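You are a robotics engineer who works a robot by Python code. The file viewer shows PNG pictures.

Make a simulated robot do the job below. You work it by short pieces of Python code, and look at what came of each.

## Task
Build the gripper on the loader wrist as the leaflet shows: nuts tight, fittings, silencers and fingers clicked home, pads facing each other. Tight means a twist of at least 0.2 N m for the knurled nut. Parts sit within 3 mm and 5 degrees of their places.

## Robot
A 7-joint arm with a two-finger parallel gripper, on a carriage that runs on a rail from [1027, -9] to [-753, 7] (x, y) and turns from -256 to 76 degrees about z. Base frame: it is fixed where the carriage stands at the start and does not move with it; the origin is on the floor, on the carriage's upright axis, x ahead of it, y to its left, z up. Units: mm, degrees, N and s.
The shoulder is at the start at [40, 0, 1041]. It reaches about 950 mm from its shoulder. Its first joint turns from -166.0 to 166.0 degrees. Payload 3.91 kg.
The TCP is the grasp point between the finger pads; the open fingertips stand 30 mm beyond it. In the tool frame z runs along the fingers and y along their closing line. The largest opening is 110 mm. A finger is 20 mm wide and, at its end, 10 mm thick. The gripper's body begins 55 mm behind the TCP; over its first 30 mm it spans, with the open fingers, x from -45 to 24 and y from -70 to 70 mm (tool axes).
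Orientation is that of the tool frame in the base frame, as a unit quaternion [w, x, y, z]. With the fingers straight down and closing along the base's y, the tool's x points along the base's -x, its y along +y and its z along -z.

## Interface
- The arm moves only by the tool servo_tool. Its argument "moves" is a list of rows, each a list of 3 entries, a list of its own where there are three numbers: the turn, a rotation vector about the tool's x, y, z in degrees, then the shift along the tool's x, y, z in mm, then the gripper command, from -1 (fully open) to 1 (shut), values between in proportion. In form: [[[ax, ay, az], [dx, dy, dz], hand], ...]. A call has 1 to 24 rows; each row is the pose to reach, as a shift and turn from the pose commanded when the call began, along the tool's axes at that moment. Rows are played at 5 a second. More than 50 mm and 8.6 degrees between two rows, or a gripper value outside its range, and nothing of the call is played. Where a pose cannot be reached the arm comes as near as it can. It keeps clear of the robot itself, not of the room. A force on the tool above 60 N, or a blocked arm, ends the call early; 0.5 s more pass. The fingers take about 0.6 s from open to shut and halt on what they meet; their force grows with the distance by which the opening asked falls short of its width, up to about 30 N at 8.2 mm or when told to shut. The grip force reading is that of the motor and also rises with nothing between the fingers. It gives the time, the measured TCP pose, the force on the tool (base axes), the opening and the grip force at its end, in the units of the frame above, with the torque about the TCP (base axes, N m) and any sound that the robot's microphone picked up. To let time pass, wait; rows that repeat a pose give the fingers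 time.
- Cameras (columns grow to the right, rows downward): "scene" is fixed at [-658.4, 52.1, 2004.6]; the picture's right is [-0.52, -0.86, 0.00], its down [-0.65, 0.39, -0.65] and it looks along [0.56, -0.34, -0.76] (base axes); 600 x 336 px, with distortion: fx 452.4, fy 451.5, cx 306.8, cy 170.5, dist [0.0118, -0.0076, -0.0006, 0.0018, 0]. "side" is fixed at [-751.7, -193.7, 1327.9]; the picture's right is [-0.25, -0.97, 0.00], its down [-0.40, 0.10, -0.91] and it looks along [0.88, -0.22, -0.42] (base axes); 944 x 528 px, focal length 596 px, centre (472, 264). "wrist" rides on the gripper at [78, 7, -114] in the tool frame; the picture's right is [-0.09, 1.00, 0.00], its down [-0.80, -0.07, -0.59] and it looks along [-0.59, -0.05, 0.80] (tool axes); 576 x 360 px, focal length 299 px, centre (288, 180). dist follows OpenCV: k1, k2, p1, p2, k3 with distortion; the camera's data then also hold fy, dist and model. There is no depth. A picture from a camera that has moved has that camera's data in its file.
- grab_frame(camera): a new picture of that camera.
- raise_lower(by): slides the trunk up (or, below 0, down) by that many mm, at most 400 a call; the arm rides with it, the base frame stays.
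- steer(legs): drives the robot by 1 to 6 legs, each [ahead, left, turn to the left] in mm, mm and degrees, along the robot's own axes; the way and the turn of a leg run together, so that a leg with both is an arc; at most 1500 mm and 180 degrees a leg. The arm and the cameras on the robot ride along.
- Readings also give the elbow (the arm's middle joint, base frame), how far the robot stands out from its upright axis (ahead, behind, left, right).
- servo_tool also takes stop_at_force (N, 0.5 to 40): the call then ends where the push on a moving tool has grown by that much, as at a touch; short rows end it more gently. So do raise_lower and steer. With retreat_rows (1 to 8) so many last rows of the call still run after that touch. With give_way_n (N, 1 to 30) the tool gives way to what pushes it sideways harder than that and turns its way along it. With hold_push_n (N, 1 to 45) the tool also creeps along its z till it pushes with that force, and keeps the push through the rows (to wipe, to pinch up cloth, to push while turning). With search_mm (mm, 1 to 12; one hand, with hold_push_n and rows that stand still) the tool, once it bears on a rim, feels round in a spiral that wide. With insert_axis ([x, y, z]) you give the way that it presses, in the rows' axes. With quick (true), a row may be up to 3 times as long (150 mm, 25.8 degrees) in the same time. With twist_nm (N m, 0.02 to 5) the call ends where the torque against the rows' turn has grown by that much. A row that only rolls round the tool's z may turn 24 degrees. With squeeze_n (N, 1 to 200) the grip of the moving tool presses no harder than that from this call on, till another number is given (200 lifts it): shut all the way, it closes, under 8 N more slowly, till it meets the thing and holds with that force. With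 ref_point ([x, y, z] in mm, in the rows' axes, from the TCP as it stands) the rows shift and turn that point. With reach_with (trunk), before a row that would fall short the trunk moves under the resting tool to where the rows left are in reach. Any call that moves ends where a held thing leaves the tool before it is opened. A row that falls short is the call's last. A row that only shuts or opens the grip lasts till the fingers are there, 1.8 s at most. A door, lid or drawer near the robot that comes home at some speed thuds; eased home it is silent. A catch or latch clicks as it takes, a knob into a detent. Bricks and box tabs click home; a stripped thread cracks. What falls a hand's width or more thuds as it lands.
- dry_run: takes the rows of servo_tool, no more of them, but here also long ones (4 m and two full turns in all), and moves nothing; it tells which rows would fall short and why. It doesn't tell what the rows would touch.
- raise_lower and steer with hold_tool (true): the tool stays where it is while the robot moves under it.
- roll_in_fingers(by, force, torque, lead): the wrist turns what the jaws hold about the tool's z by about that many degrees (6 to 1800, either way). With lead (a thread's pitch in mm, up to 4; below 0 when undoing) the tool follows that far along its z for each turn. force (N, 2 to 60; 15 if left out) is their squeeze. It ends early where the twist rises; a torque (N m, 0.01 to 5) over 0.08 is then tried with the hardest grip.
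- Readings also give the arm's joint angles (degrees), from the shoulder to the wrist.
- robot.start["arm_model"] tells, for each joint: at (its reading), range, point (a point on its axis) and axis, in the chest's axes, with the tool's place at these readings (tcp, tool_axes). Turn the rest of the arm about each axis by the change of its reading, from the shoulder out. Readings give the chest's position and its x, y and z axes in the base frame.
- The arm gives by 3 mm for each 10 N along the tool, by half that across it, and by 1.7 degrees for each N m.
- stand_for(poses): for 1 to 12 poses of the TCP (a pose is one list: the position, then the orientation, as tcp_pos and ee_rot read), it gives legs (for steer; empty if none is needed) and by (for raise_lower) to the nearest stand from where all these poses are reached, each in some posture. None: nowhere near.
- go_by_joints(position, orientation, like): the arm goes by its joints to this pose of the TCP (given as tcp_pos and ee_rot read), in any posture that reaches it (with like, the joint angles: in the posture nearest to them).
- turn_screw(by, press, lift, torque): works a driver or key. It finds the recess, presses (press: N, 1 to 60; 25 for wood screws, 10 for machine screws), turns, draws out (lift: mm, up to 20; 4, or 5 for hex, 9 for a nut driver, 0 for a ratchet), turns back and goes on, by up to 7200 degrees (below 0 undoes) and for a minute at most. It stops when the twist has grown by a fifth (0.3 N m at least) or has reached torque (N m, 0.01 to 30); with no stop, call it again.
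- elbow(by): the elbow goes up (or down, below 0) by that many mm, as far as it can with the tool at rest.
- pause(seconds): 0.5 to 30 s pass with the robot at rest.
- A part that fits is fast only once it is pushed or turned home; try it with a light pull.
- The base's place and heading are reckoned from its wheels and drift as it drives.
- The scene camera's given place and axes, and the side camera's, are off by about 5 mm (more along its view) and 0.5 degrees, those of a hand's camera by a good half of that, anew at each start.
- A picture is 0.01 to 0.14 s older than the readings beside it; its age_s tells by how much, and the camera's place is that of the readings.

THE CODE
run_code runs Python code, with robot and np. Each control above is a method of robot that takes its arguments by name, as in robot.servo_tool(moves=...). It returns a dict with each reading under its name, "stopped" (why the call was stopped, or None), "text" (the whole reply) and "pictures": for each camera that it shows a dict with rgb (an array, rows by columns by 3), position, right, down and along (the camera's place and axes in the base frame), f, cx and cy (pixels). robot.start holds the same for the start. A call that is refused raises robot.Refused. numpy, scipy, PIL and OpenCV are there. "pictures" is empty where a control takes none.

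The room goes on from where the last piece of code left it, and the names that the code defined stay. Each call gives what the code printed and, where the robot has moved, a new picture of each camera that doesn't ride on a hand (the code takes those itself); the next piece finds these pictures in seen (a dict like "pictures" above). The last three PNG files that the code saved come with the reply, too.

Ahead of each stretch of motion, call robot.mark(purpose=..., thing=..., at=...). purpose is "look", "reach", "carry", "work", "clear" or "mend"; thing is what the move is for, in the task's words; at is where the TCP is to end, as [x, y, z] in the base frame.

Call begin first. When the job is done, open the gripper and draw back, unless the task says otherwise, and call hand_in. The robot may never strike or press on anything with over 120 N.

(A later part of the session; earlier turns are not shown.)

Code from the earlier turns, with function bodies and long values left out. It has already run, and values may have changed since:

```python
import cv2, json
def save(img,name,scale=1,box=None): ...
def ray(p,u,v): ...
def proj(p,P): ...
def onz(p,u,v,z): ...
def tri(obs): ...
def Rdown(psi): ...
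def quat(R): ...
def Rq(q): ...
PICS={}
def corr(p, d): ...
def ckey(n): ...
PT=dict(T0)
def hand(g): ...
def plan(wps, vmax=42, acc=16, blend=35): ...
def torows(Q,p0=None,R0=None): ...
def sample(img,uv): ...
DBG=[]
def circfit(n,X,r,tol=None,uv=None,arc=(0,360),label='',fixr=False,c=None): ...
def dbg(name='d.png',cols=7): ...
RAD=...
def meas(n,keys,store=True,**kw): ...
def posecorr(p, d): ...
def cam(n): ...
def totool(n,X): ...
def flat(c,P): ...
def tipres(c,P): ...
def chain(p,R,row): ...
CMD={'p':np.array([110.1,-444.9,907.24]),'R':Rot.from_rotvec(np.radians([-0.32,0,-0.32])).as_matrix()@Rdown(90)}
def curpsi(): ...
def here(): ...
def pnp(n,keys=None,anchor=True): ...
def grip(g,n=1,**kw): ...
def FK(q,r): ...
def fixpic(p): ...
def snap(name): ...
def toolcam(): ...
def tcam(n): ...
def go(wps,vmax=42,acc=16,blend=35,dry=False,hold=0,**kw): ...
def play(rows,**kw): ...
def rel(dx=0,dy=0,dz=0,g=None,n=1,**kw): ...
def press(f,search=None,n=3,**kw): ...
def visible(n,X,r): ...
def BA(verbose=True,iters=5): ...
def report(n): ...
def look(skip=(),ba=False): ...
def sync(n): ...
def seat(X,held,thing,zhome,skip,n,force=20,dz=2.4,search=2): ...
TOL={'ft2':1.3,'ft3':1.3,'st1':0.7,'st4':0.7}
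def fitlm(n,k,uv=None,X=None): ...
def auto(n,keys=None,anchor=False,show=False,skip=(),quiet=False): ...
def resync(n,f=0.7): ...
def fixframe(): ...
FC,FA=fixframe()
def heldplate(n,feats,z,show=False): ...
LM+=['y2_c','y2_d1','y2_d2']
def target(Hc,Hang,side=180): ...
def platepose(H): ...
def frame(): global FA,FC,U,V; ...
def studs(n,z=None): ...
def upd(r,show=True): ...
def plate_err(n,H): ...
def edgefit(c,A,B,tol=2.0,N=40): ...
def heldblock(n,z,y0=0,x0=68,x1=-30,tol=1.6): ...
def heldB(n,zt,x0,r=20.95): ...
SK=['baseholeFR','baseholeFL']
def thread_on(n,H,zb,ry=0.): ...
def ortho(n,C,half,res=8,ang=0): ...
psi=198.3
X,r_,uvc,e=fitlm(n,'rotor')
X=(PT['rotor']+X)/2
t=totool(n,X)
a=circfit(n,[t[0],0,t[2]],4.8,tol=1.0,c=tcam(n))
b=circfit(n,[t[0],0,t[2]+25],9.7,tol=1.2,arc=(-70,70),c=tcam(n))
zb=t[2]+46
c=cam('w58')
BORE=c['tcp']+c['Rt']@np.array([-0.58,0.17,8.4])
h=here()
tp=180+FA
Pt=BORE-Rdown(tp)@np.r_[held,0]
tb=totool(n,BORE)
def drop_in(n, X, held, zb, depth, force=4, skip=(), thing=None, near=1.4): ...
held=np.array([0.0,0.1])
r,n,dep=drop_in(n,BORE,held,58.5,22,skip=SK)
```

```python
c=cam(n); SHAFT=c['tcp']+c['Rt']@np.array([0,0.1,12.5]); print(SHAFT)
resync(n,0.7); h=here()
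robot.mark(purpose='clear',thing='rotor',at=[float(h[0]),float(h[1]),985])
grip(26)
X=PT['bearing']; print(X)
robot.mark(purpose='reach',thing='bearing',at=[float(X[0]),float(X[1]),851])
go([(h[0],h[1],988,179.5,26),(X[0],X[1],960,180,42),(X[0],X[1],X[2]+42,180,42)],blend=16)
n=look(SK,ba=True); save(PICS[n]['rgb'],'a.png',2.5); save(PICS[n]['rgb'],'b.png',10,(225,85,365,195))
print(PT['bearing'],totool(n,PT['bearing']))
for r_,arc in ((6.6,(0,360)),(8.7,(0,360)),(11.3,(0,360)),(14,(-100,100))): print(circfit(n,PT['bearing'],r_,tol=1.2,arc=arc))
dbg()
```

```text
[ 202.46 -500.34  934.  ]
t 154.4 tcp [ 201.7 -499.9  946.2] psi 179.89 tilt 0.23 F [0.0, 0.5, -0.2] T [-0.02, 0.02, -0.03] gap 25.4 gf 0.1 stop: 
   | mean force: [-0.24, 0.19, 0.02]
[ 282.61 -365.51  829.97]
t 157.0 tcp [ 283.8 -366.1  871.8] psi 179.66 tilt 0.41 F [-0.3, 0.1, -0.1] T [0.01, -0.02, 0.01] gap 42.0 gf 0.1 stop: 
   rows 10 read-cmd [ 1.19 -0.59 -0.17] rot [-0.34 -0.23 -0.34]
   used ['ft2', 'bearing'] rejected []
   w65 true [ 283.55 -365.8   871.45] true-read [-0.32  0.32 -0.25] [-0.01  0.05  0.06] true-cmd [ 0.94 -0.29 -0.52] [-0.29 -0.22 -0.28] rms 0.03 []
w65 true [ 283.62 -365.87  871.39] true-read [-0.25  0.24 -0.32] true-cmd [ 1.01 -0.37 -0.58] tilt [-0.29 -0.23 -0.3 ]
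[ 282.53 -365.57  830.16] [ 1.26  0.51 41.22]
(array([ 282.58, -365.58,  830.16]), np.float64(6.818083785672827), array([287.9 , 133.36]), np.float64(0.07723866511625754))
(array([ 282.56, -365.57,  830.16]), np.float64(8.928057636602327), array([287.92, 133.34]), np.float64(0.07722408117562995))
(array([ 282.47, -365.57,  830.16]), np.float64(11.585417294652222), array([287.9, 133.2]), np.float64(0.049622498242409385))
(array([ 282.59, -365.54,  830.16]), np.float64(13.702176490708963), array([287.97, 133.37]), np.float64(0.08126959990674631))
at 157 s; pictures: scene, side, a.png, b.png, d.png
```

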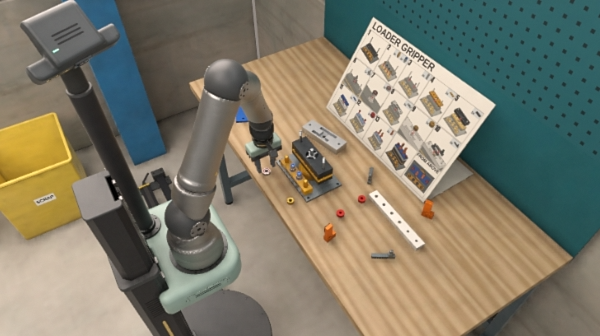

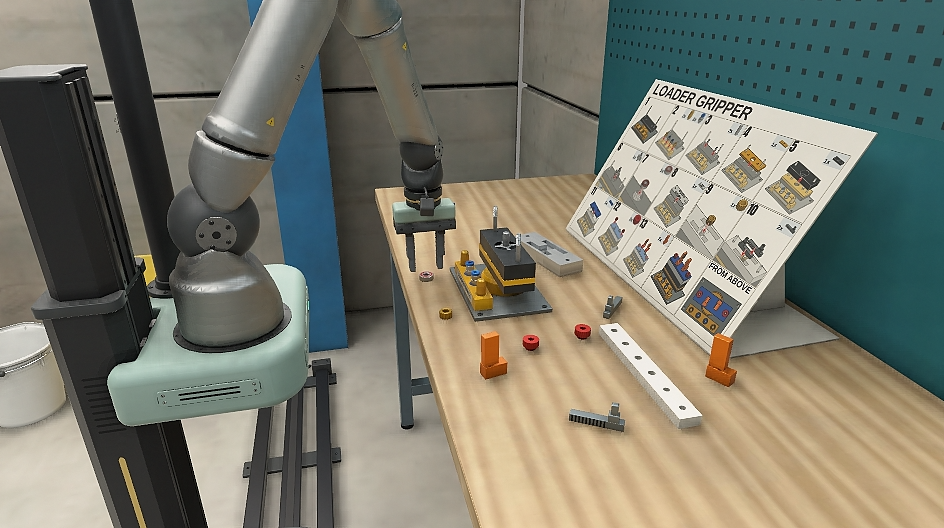

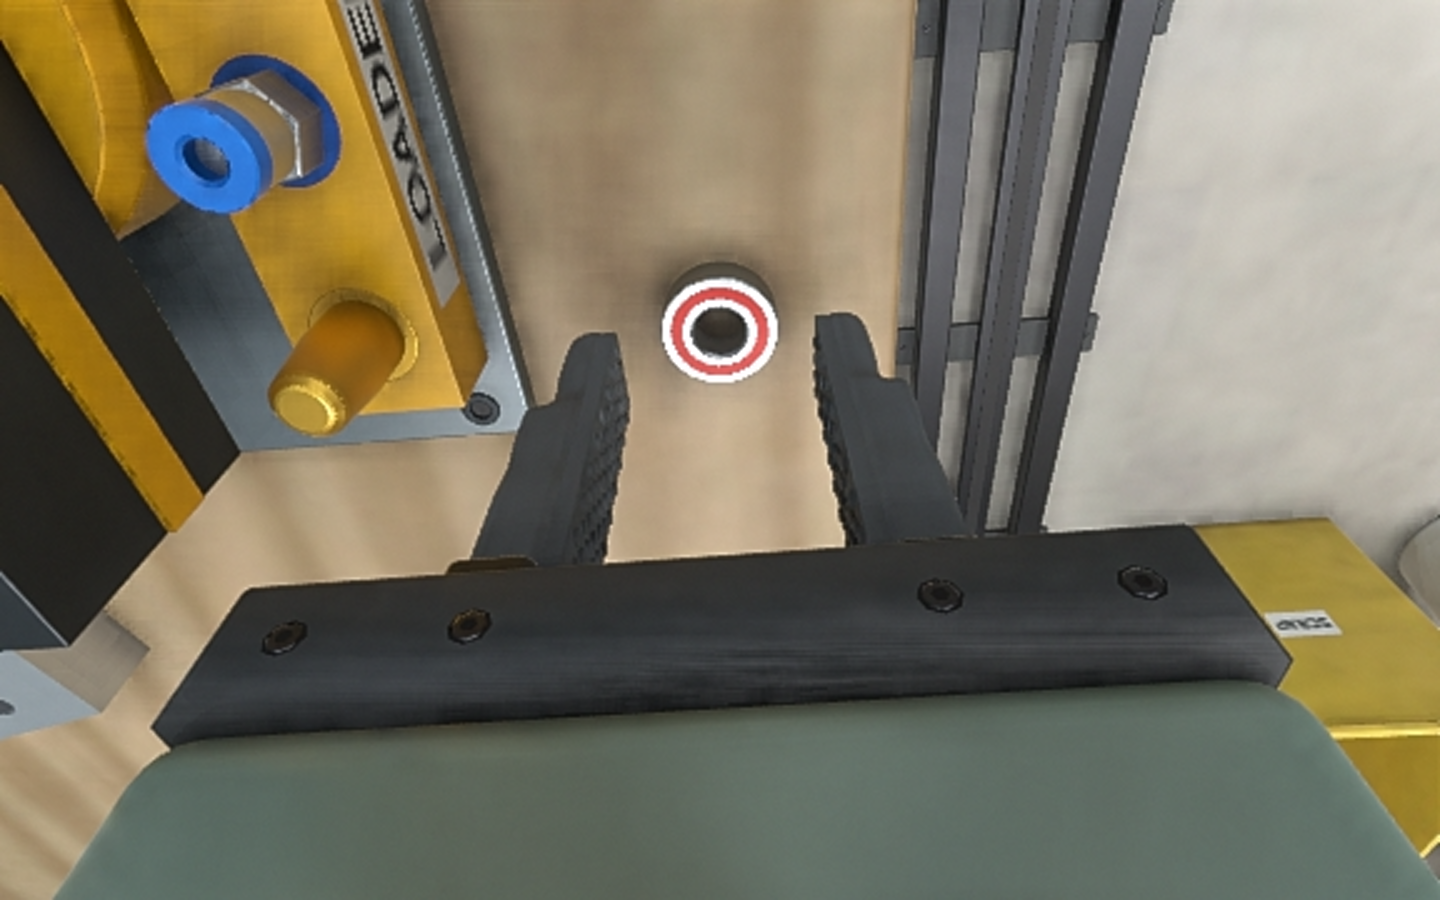

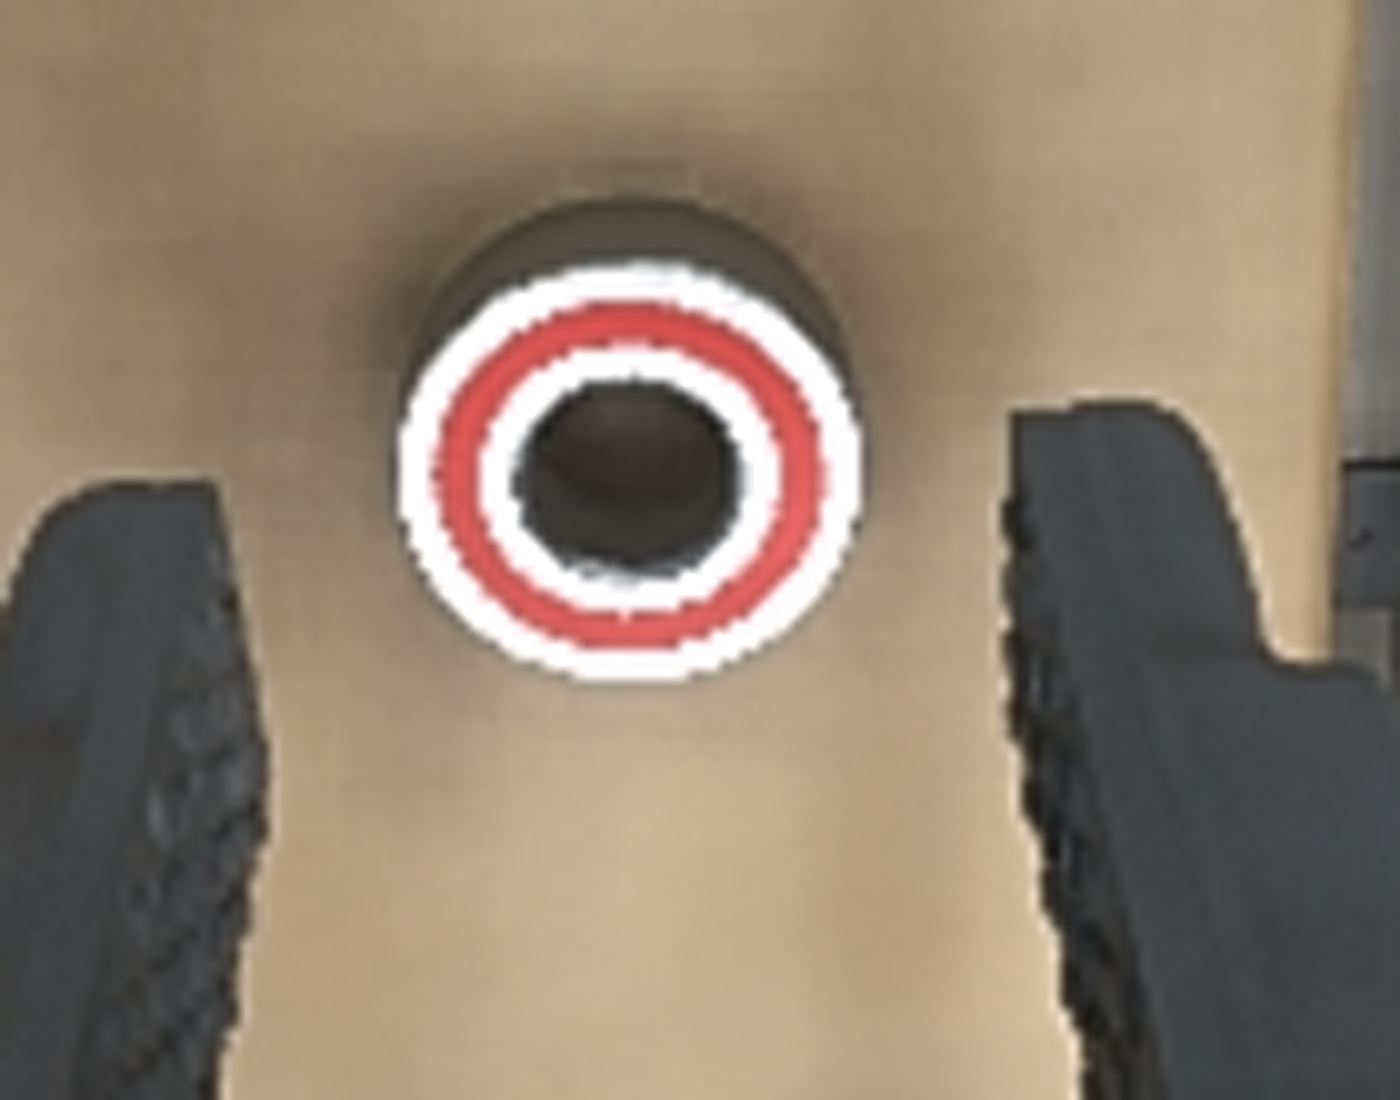

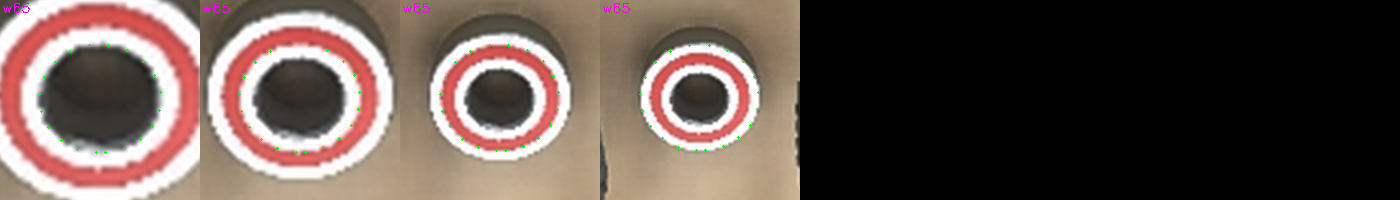

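```python
X=PT['bearing'].copy(); resync(n,0.6)
go([(X[0],X[1],864,180,42,8),(X[0],X[1],851.5,180,42,5)],blend=3,stop_at_force=4)
n=look(SK); t=totool(n,X); print(t); assert abs(t[1])<2 and t[2]<23.2
LM.remove('bearing')
r=play([[[0,0,0],[0,0,0],hand(32)],[[0,0,0],[0,0,0],1],[[0,0,0],[0,0,0],1],[[0,0,0],[0,0,0],1]])
n=look(SK); t=totool(n,X); a=circfit(n,[t[0],0,t[2]],11.55,tol=1.2,c=tcam(n)); print(t,a); DBG.clear()
held=a[0][:2]; zt=t[2]; zb=zt+10
h=here(); tp=180+FA; Pt=SHAFT-Rdown(tp)@np.r_[held,0]
robot.mark(purpose='carry',thing='bearing',at=[float(Pt[0]),float(Pt[1]),float(909+zb)])
go([(h[0],h[1],870,180,0,12),(h[0]-5,h[1]-8,982,180,0),(Pt[0],Pt[1],982,tp,0),(Pt[0],Pt[1],934+zb+4.5,tp,0,6)],vmax=32,acc=12,blend=25)
n=look(SK,ba=True); save(PICS[n]['rgb'],'a.png',2.5); save(PICS[n]['rgb'],'b.png',10,(225,85,365,195))
print('shaft',totool(n,SHAFT),circfit(n,[held[0],held[1],zt],11.55,tol=1.2,c=tcam(n))); DBG.clear()
```

```text
t 158.4 tcp [ 284.5 -364.1  850.1] psi -179.77 tilt 0.26 F [-0.1, 0.3, 0.5] T [0.02, 0.0, 0.02] gap 42.0 gf 0.1 stop: 
   rows 4 read-cmd [ 1.97  1.47 -1.4 ] rot [0.11 0.23 0.23]
   used ['ft2', 'bearing'] rejected []
   w66 true [ 282.62 -364.9   851.22] true-read [-0.63 -0.28  1.18] [ 0.   -0.02 -0.03] true-cmd [ 0.09  0.67 -0.28] [0.03 0.22 0.19] rms 0.02 []
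[ 0.01 -0.68 21.06]
t 159.5 tcp [ 284.4 -364.1  849.9] psi -179.77 tilt 0.26 F [0.3, 0.4, 0.3] T [0.01, 0.0, -0.03] gap 26.4 gf 30.2 stop: 
   | mean force: [0.22, 0.14, 0.02]
   rows 4 read-cmd [ 1.87  1.47 -1.6 ] rot [0.11 0.23 0.23]
   used ['ft2'] rejected []
   w67 true [ 282.67 -365.45  850.32] true-read [-0.48 -0.78  0.48] [-0.01  0.01  0.  ] true-cmd [ 0.14  0.12 -1.18] [0.02 0.25 0.22] rms 0.01 []
[ 0.06 -0.13 20.16] (array([ 0.38,  0.16, 20.16]), np.float64(11.593184466004784), array([287.56, 153.03]), np.float64(0.0687185109380577))
t 162.4 tcp [ 202.6 -501.4  969.3] psi 179.66 tilt 0.23 F [-0.3, 0.5, 0.3] T [0.0, -0.01, 0.03] gap 26.4 gf 29.6 stop: 
   rows 13 read-cmd [-0.23 -0.9   0.64] rot [0.   0.23 0.21]
   used ['gry_h2', 'ft2', 'ft3'] rejected []
   w68 true [ 203.   -500.84  969.22] true-read [ 0.46 -0.5  -0.17] [ 0.01 -0.02 -0.01] true-cmd [ 0.17 -0.34  0.56] [-0.02  0.14  0.25] rms 0.02 []
w68 true [ 203.   -500.78  969.23] true-read [ 0.45 -0.44 -0.16] true-cmd [ 0.17 -0.28  0.57] tilt [-0.03  0.14  0.25]
shaft [ 0.46  0.46 35.23] (array([ 0.39,  0.14, 20.16]), np.float64(11.57849463965132), array([287.58, 153.03]), np.float64(0.07264234928452318))
at 162 s; pictures: scene, side, a.png, b.png
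```

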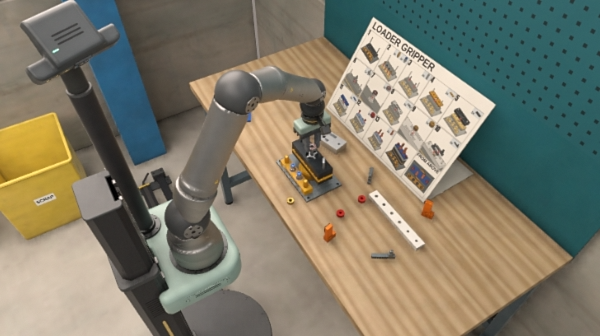

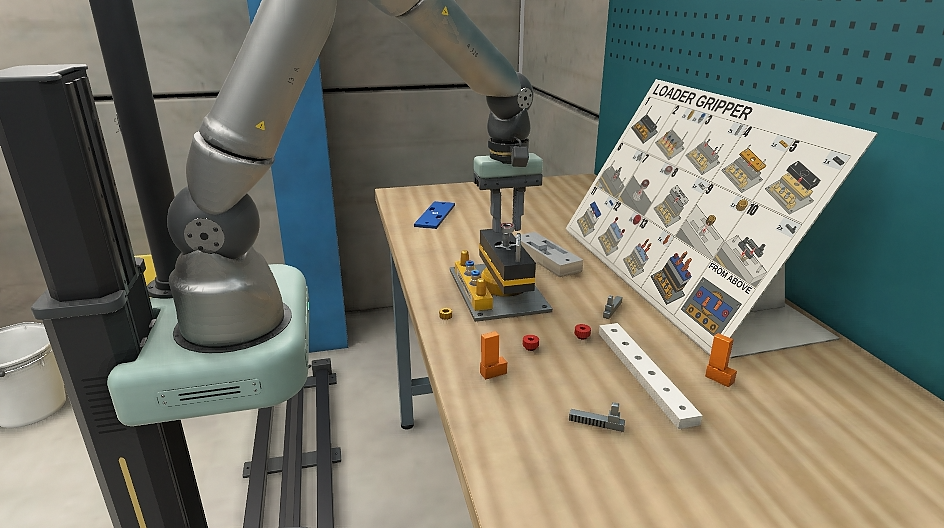

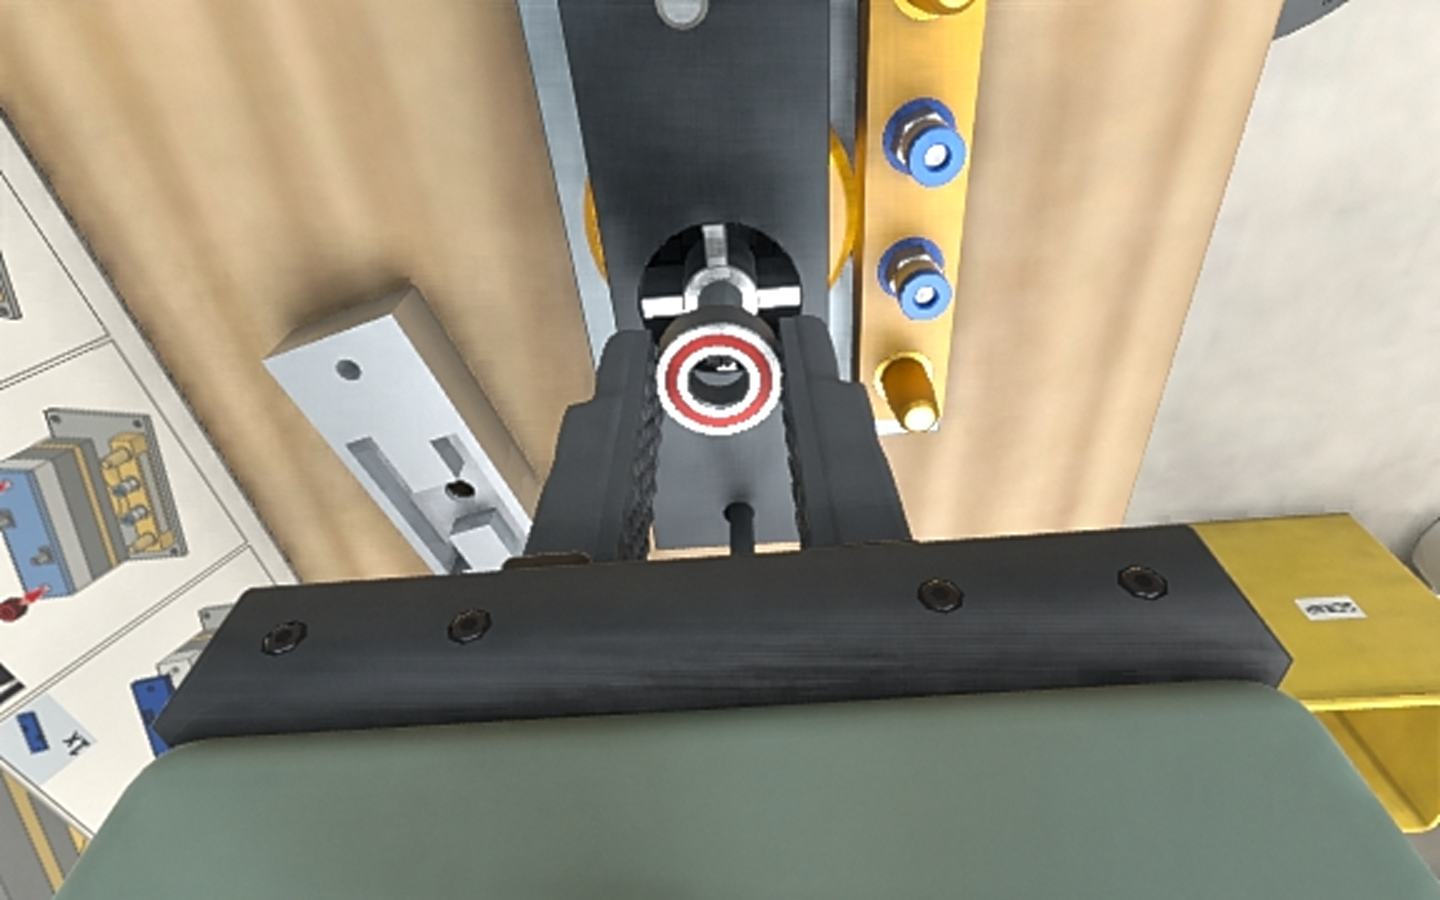

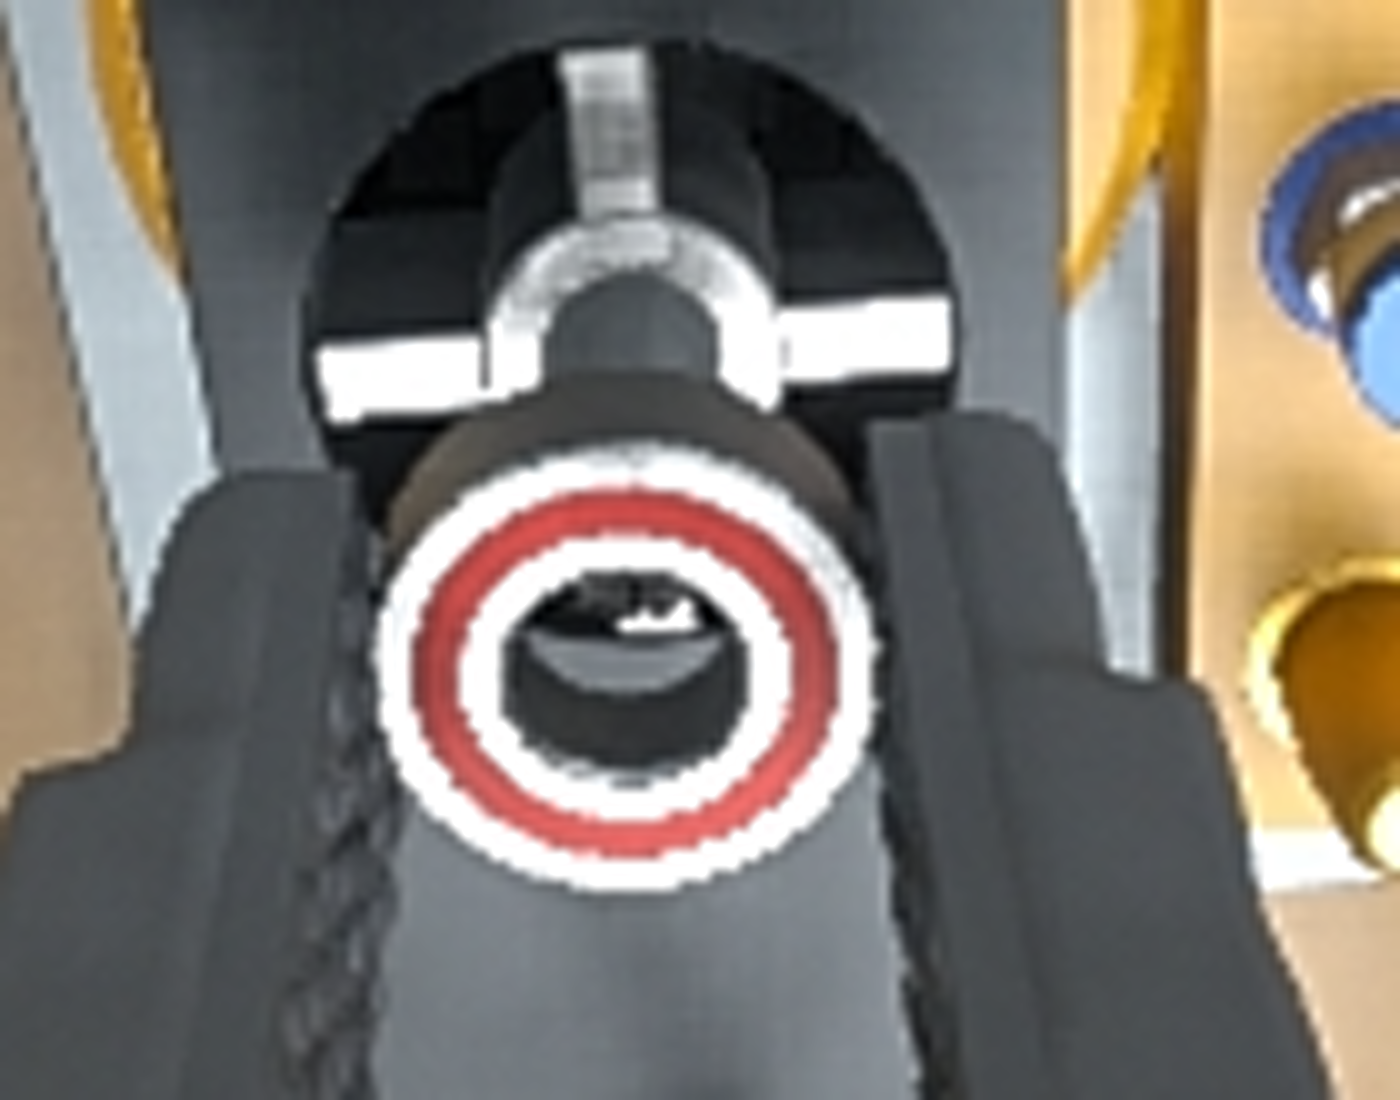

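```python
held=np.array([0.25,0.15])
r,n,dep=drop_in(n,SHAFT,held,30.4,24.8,skip=SK); save(PICS[n]['rgb'],'b.png',10,(225,85,365,195))
print(circfit(n,[held[0],held[1],zt],11.55,tol=1.2,c=tcam(n))); DBG.clear()
```

```text
t 163.3 tcp [ 203.8 -500.9  964.8] psi 179.66 tilt 0.26 F [0.2, 1.0, -0.8] T [0.01, 0.01, 0.0] gap 26.4 gf 29.8 stop: 
   rows 2 read-cmd [ 1.13 -0.64 -0.43] rot [-0.11  0.23  0.21]
   used ['gry_h2', 'ft2', 'ft3'] rejected []
   w69 true [ 203.54 -500.95  965.49] true-read [-0.46  0.29  0.16] [ 0.01  0.01 -0.  ] true-cmd [ 0.87 -0.69  0.26] [-0.07  0.12  0.25] rms 0.01 []
   residual [0.77 0.5 ] gap 1.0867569522967138
t 166.1 tcp [ 203.5 -499.3  940.9] psi 179.77 tilt 0.26 F [-0.3, 0.2, -0.3] T [0.01, 0.0, 0.0] gap 26.3 gf 29.5 stop: stopped in row 12: the force on the tool changed by as much as was asked; t
   rows 13 read-cmd [1.25 0.68 0.  ] rot [-0.11  0.23  0.32]
   used ['gry_h2', 'ft2', 'ft3'] rejected []
   w70 true [ 202.77 -499.84  940.82] true-read [-0.45  0.11 -0.07] [-0.01  0.01  0.01] true-cmd [ 0.52  0.14 -0.08] [-0.06  0.25  0.28] rms 0.01 []
   off [ 0.04 -0.65] depth 23.579624025710082
(array([ 0.38,  0.11, 20.16]), np.float64(11.598808087236543), array([287.53, 153.04]), np.float64(0.06633409063279672))
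at 166 s; pictures: scene, side, b.png
```

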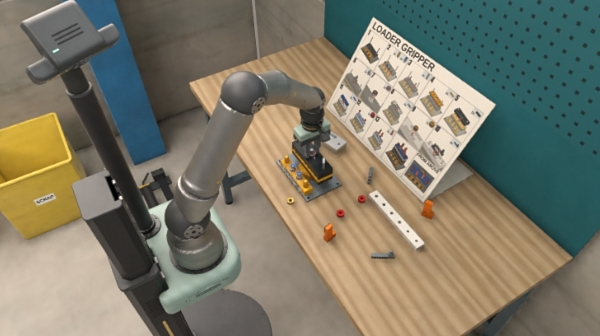

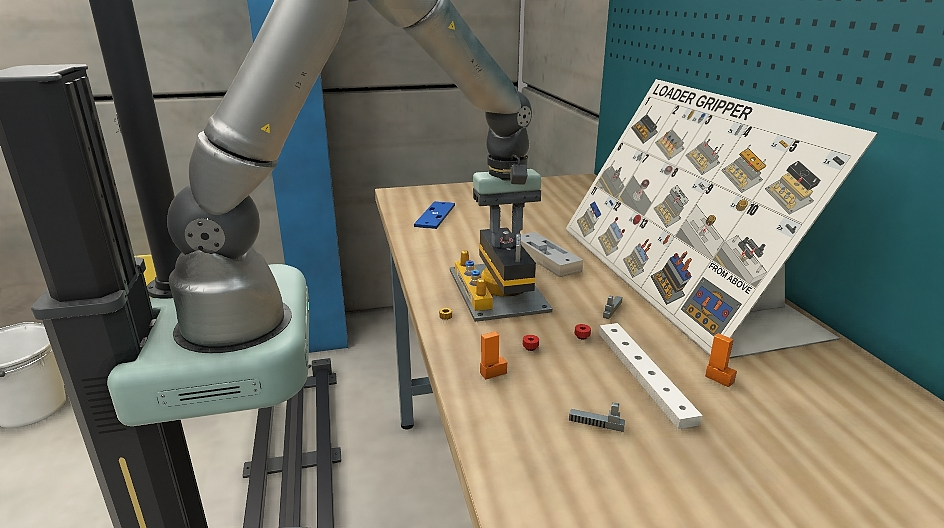

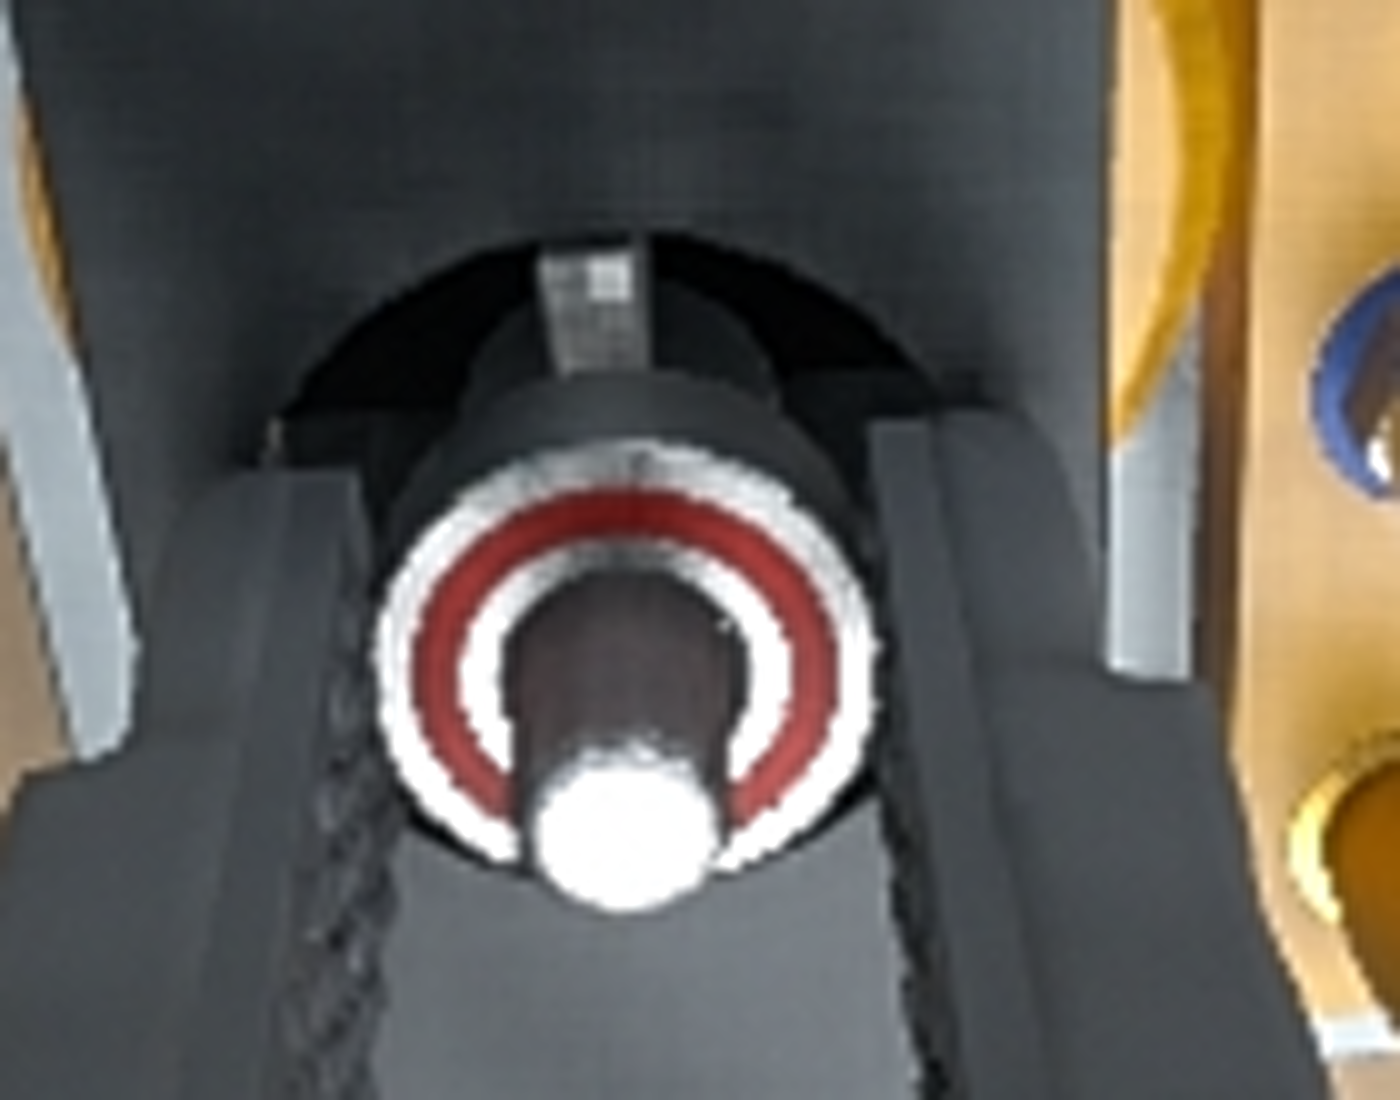

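```python
BA(); print(PT['gry_h1'],PT['gry_h2'])
GC=(PT['gry_h1']+PT['gry_h2'])/2; d=PT['gry_h1']-PT['gry_h2']; GA=np.degrees(np.arctan2(d[1],d[0])); print(GC,GA,np.linalg.norm(d))
save(np.vstack([ortho(m,GC,(92,32),res=7.5,ang=GA) for m in ['w62','w1','ov0']]),'a.png')
save(np.vstack([ortho(m,GC,(92,32),res=7.5,ang=GA) for m in ['w35','w51','S0']]),'b.png')
save(np.hstack([cv2.resize(PICS['w20']['rgb'][70:195,390:500],None,fx=6,fy=6,interpolation=cv2.INTER_CUBIC),cv2.resize(PICS['w29']['rgb'][110:235,425:535],None,fx=6,fy=6,interpolation=cv2.INTER_CUBIC)]),'c.png')
```

```text
W [ 0.17  0.1   0.28 -0.4  -1.84 -7.27] sd [0.03 0.03 0.03 0.12 0.19 0.27]
   outliers [('ov0', 'sil1', [-0.0, 0.6])]
[ 385.17 -607.28  846.09] [ 245.6  -642.55  846.04]
[ 315.38 -624.92  846.07] 14.179858010626903 143.96265568951804
at 166 s; pictures: a.png, b.png, c.png
```

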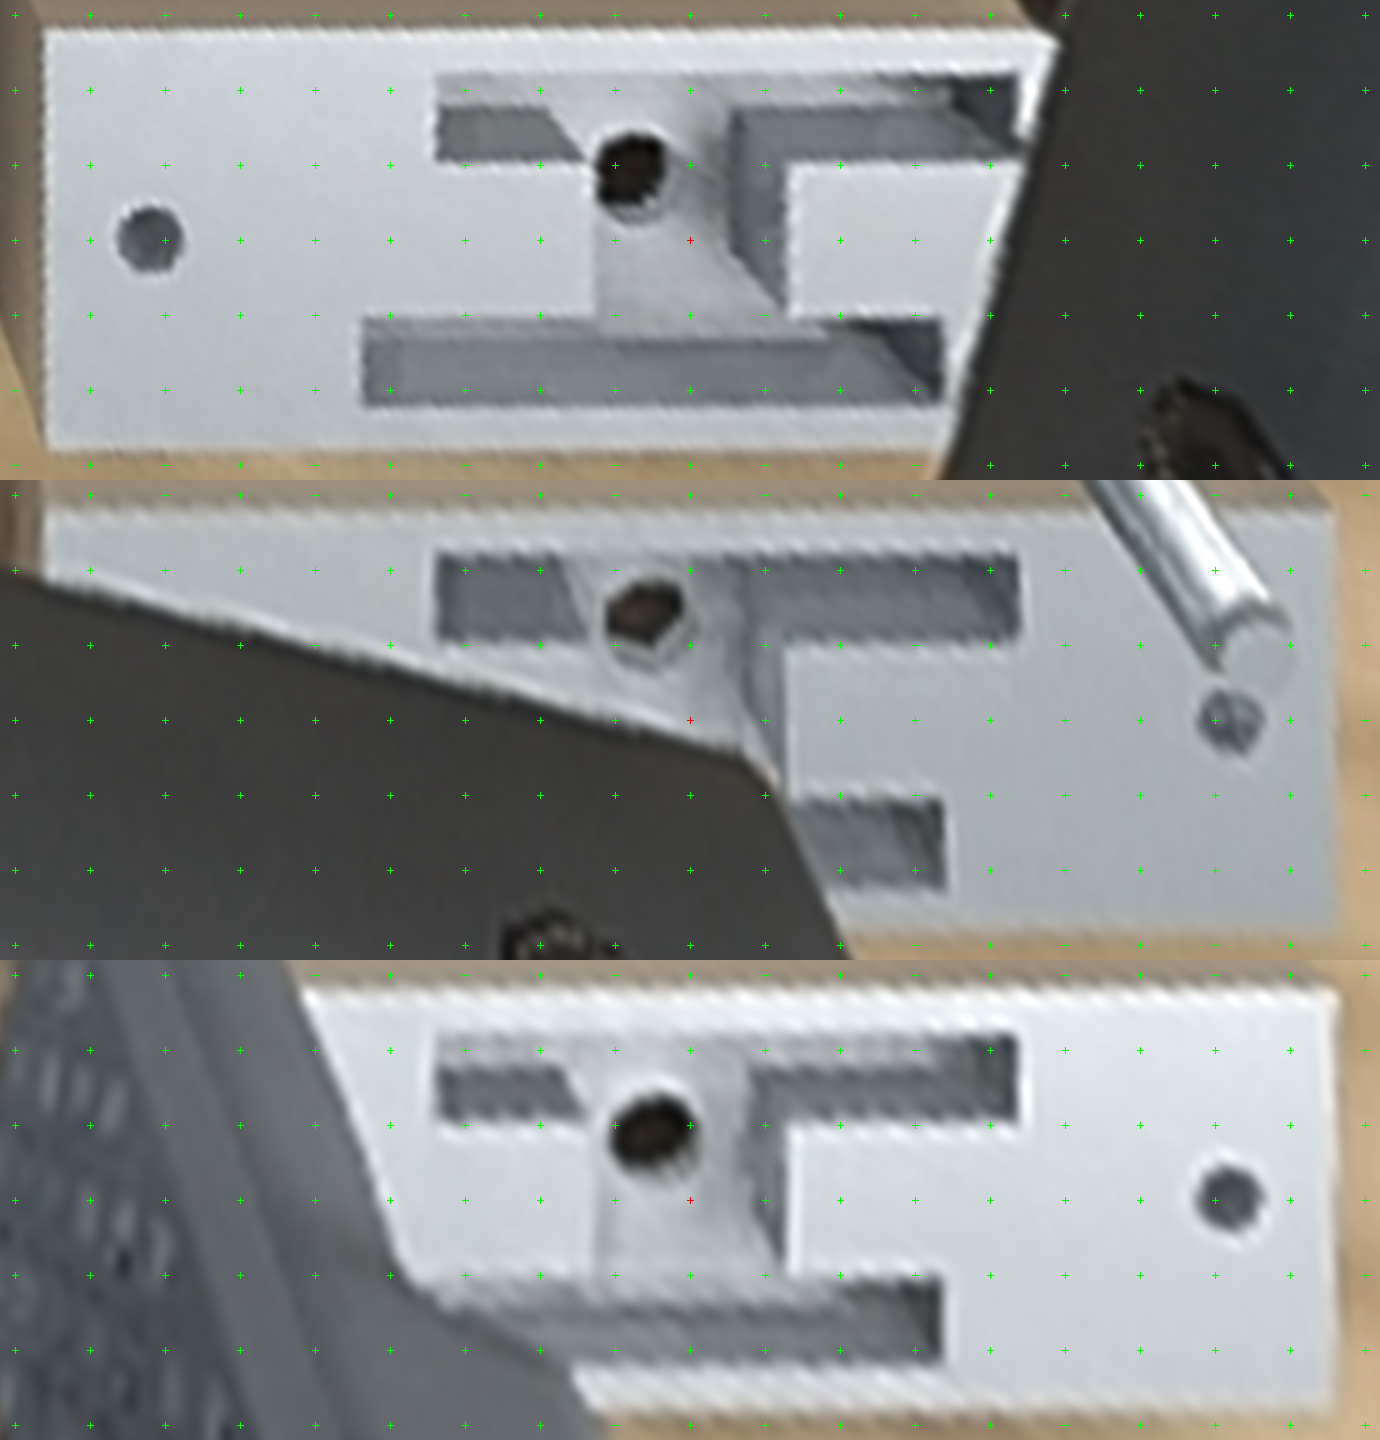

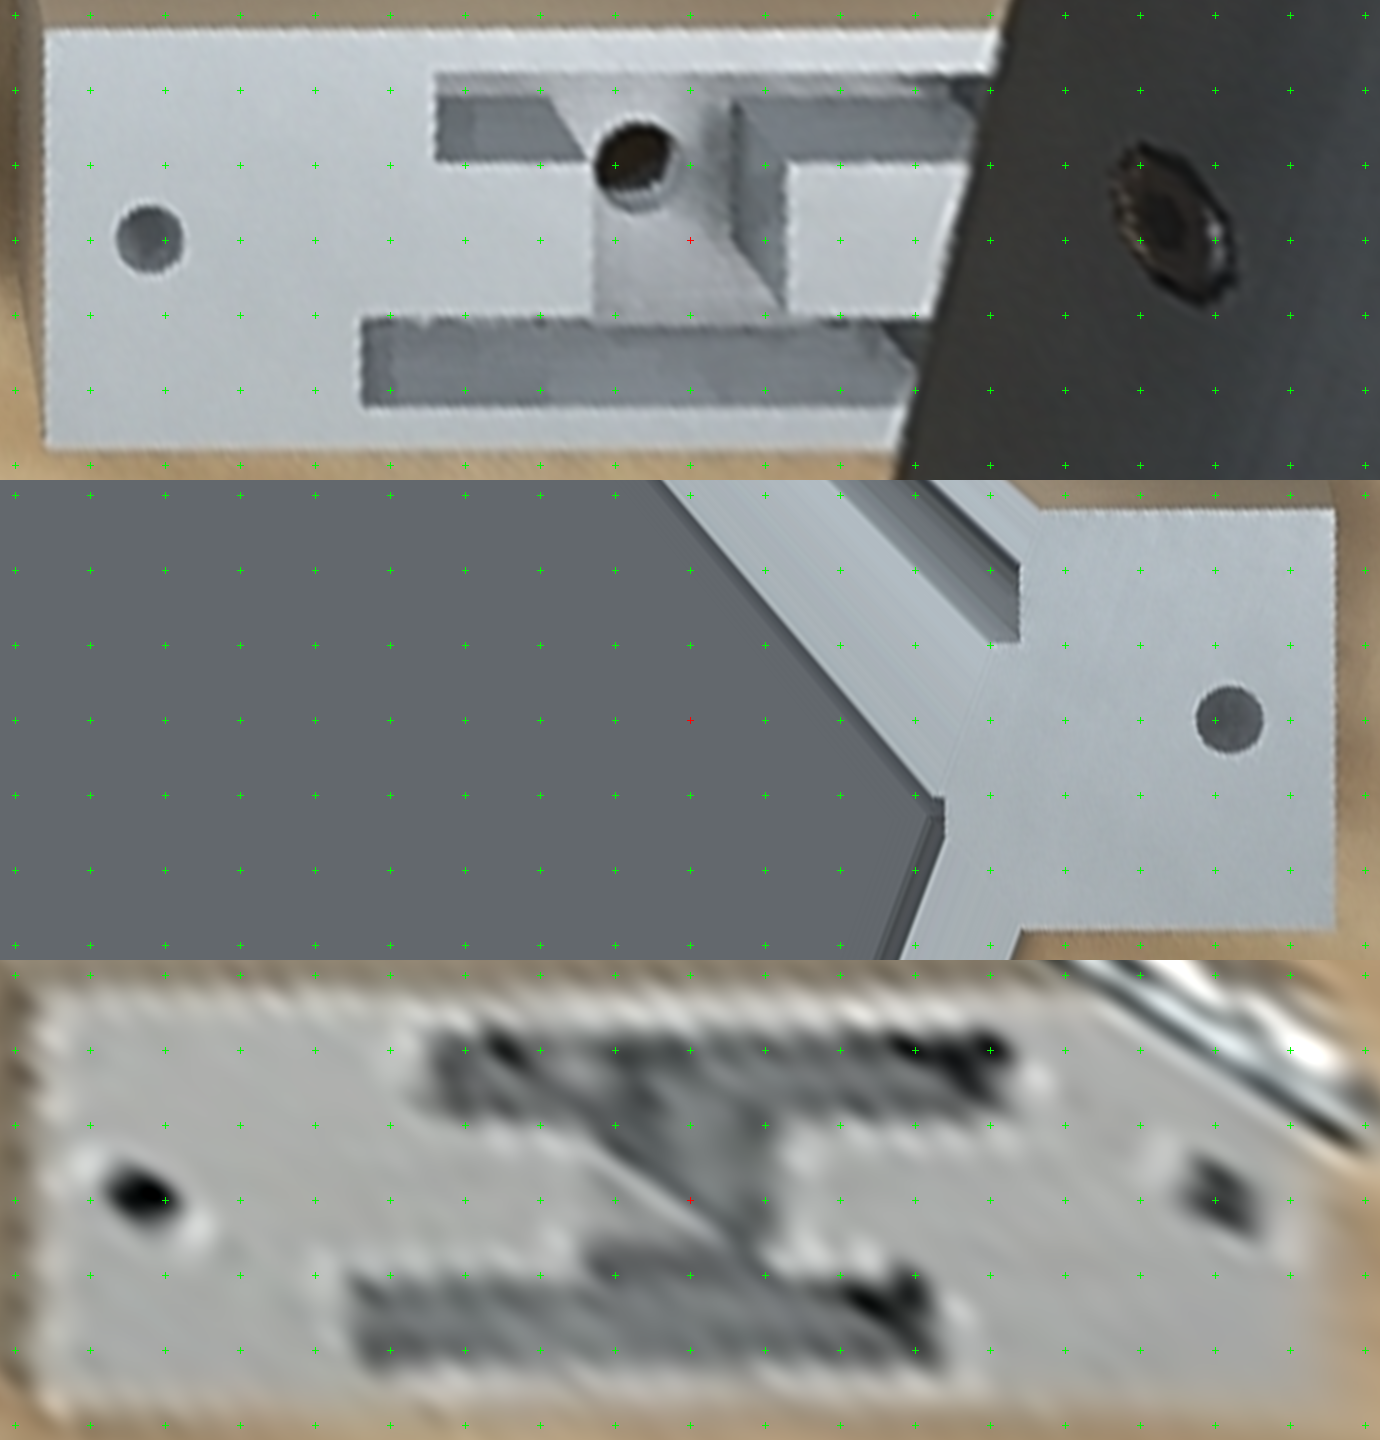

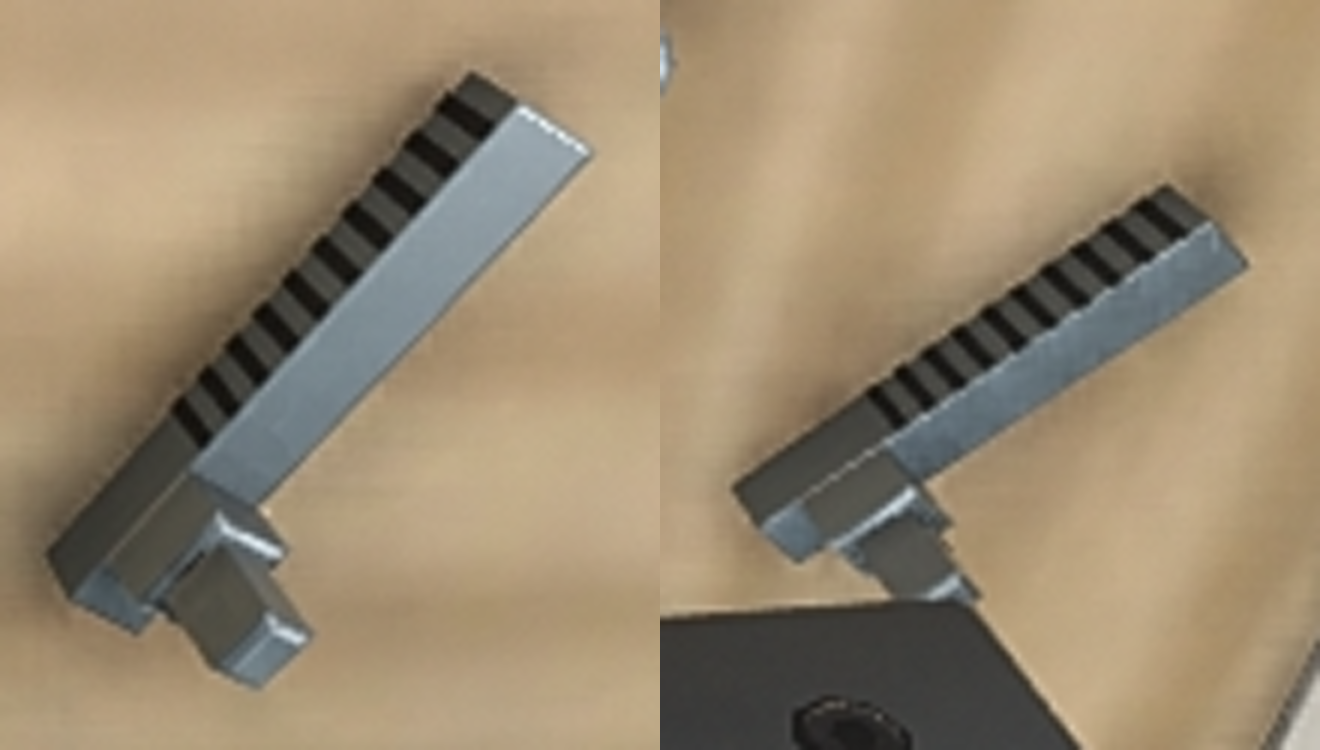

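```python
resync(n,0.7); h=here()
robot.mark(purpose='clear',thing='bearing',at=[float(h[0]),float(h[1]),1000])
grip(38)
X=GC; psi=180+GA-0.3
robot.mark(purpose='reach',thing='grey guide block',at=[float(X[0]),float(X[1]),855])
go([(h[0],h[1],1003,179.6,40),(X[0]-8,X[1]+8,1000,psi-2,70),(X[0],X[1],950,psi,72),(X[0],X[1],X[2]+46,psi,72)],blend=20)
n=look(SK,ba=True); save(PICS[n]['rgb'],'a.png',2.5)
t=totool(n,GC); print(t); heldblock(n,t[2],t[1],x0=62,x1=-55)
```

```text
t 166.7 tcp [ 203.5 -499.3  940.9] psi 179.77 tilt 0.26 F [-0.1, 0.8, -0.2] T [-0.02, 0.0, -0.01] gap 38.3 gf 0.0 stop: 
   | mean force: [0.03, -0.25, 0.15]
t 169.4 tcp [ 316.9 -623.3  890.1] psi -166.11 tilt 0.26 F [-0.2, -0.3, 0.5] T [0.0, -0.06, 0.0] gap 71.9 gf 0.0 stop: 
   rows 11 read-cmd [ 1.52  1.62 -1.97] rot [ 0.24 -0.09  0.01]
   used [] rejected []
w71 true [ 317.06 -623.96  890.34] true-read [0. 0. 0.] true-cmd [ 1.68  0.96 -1.72] tilt [ 0.25 -0.1  -0.03]
[ 1.98 -0.7  44.27]
   edges: width 55.98 56.45  y0 -0.99 yaw -0.39  e 0.07 0.09
at 169 s; pictures: scene, side, a.png
```

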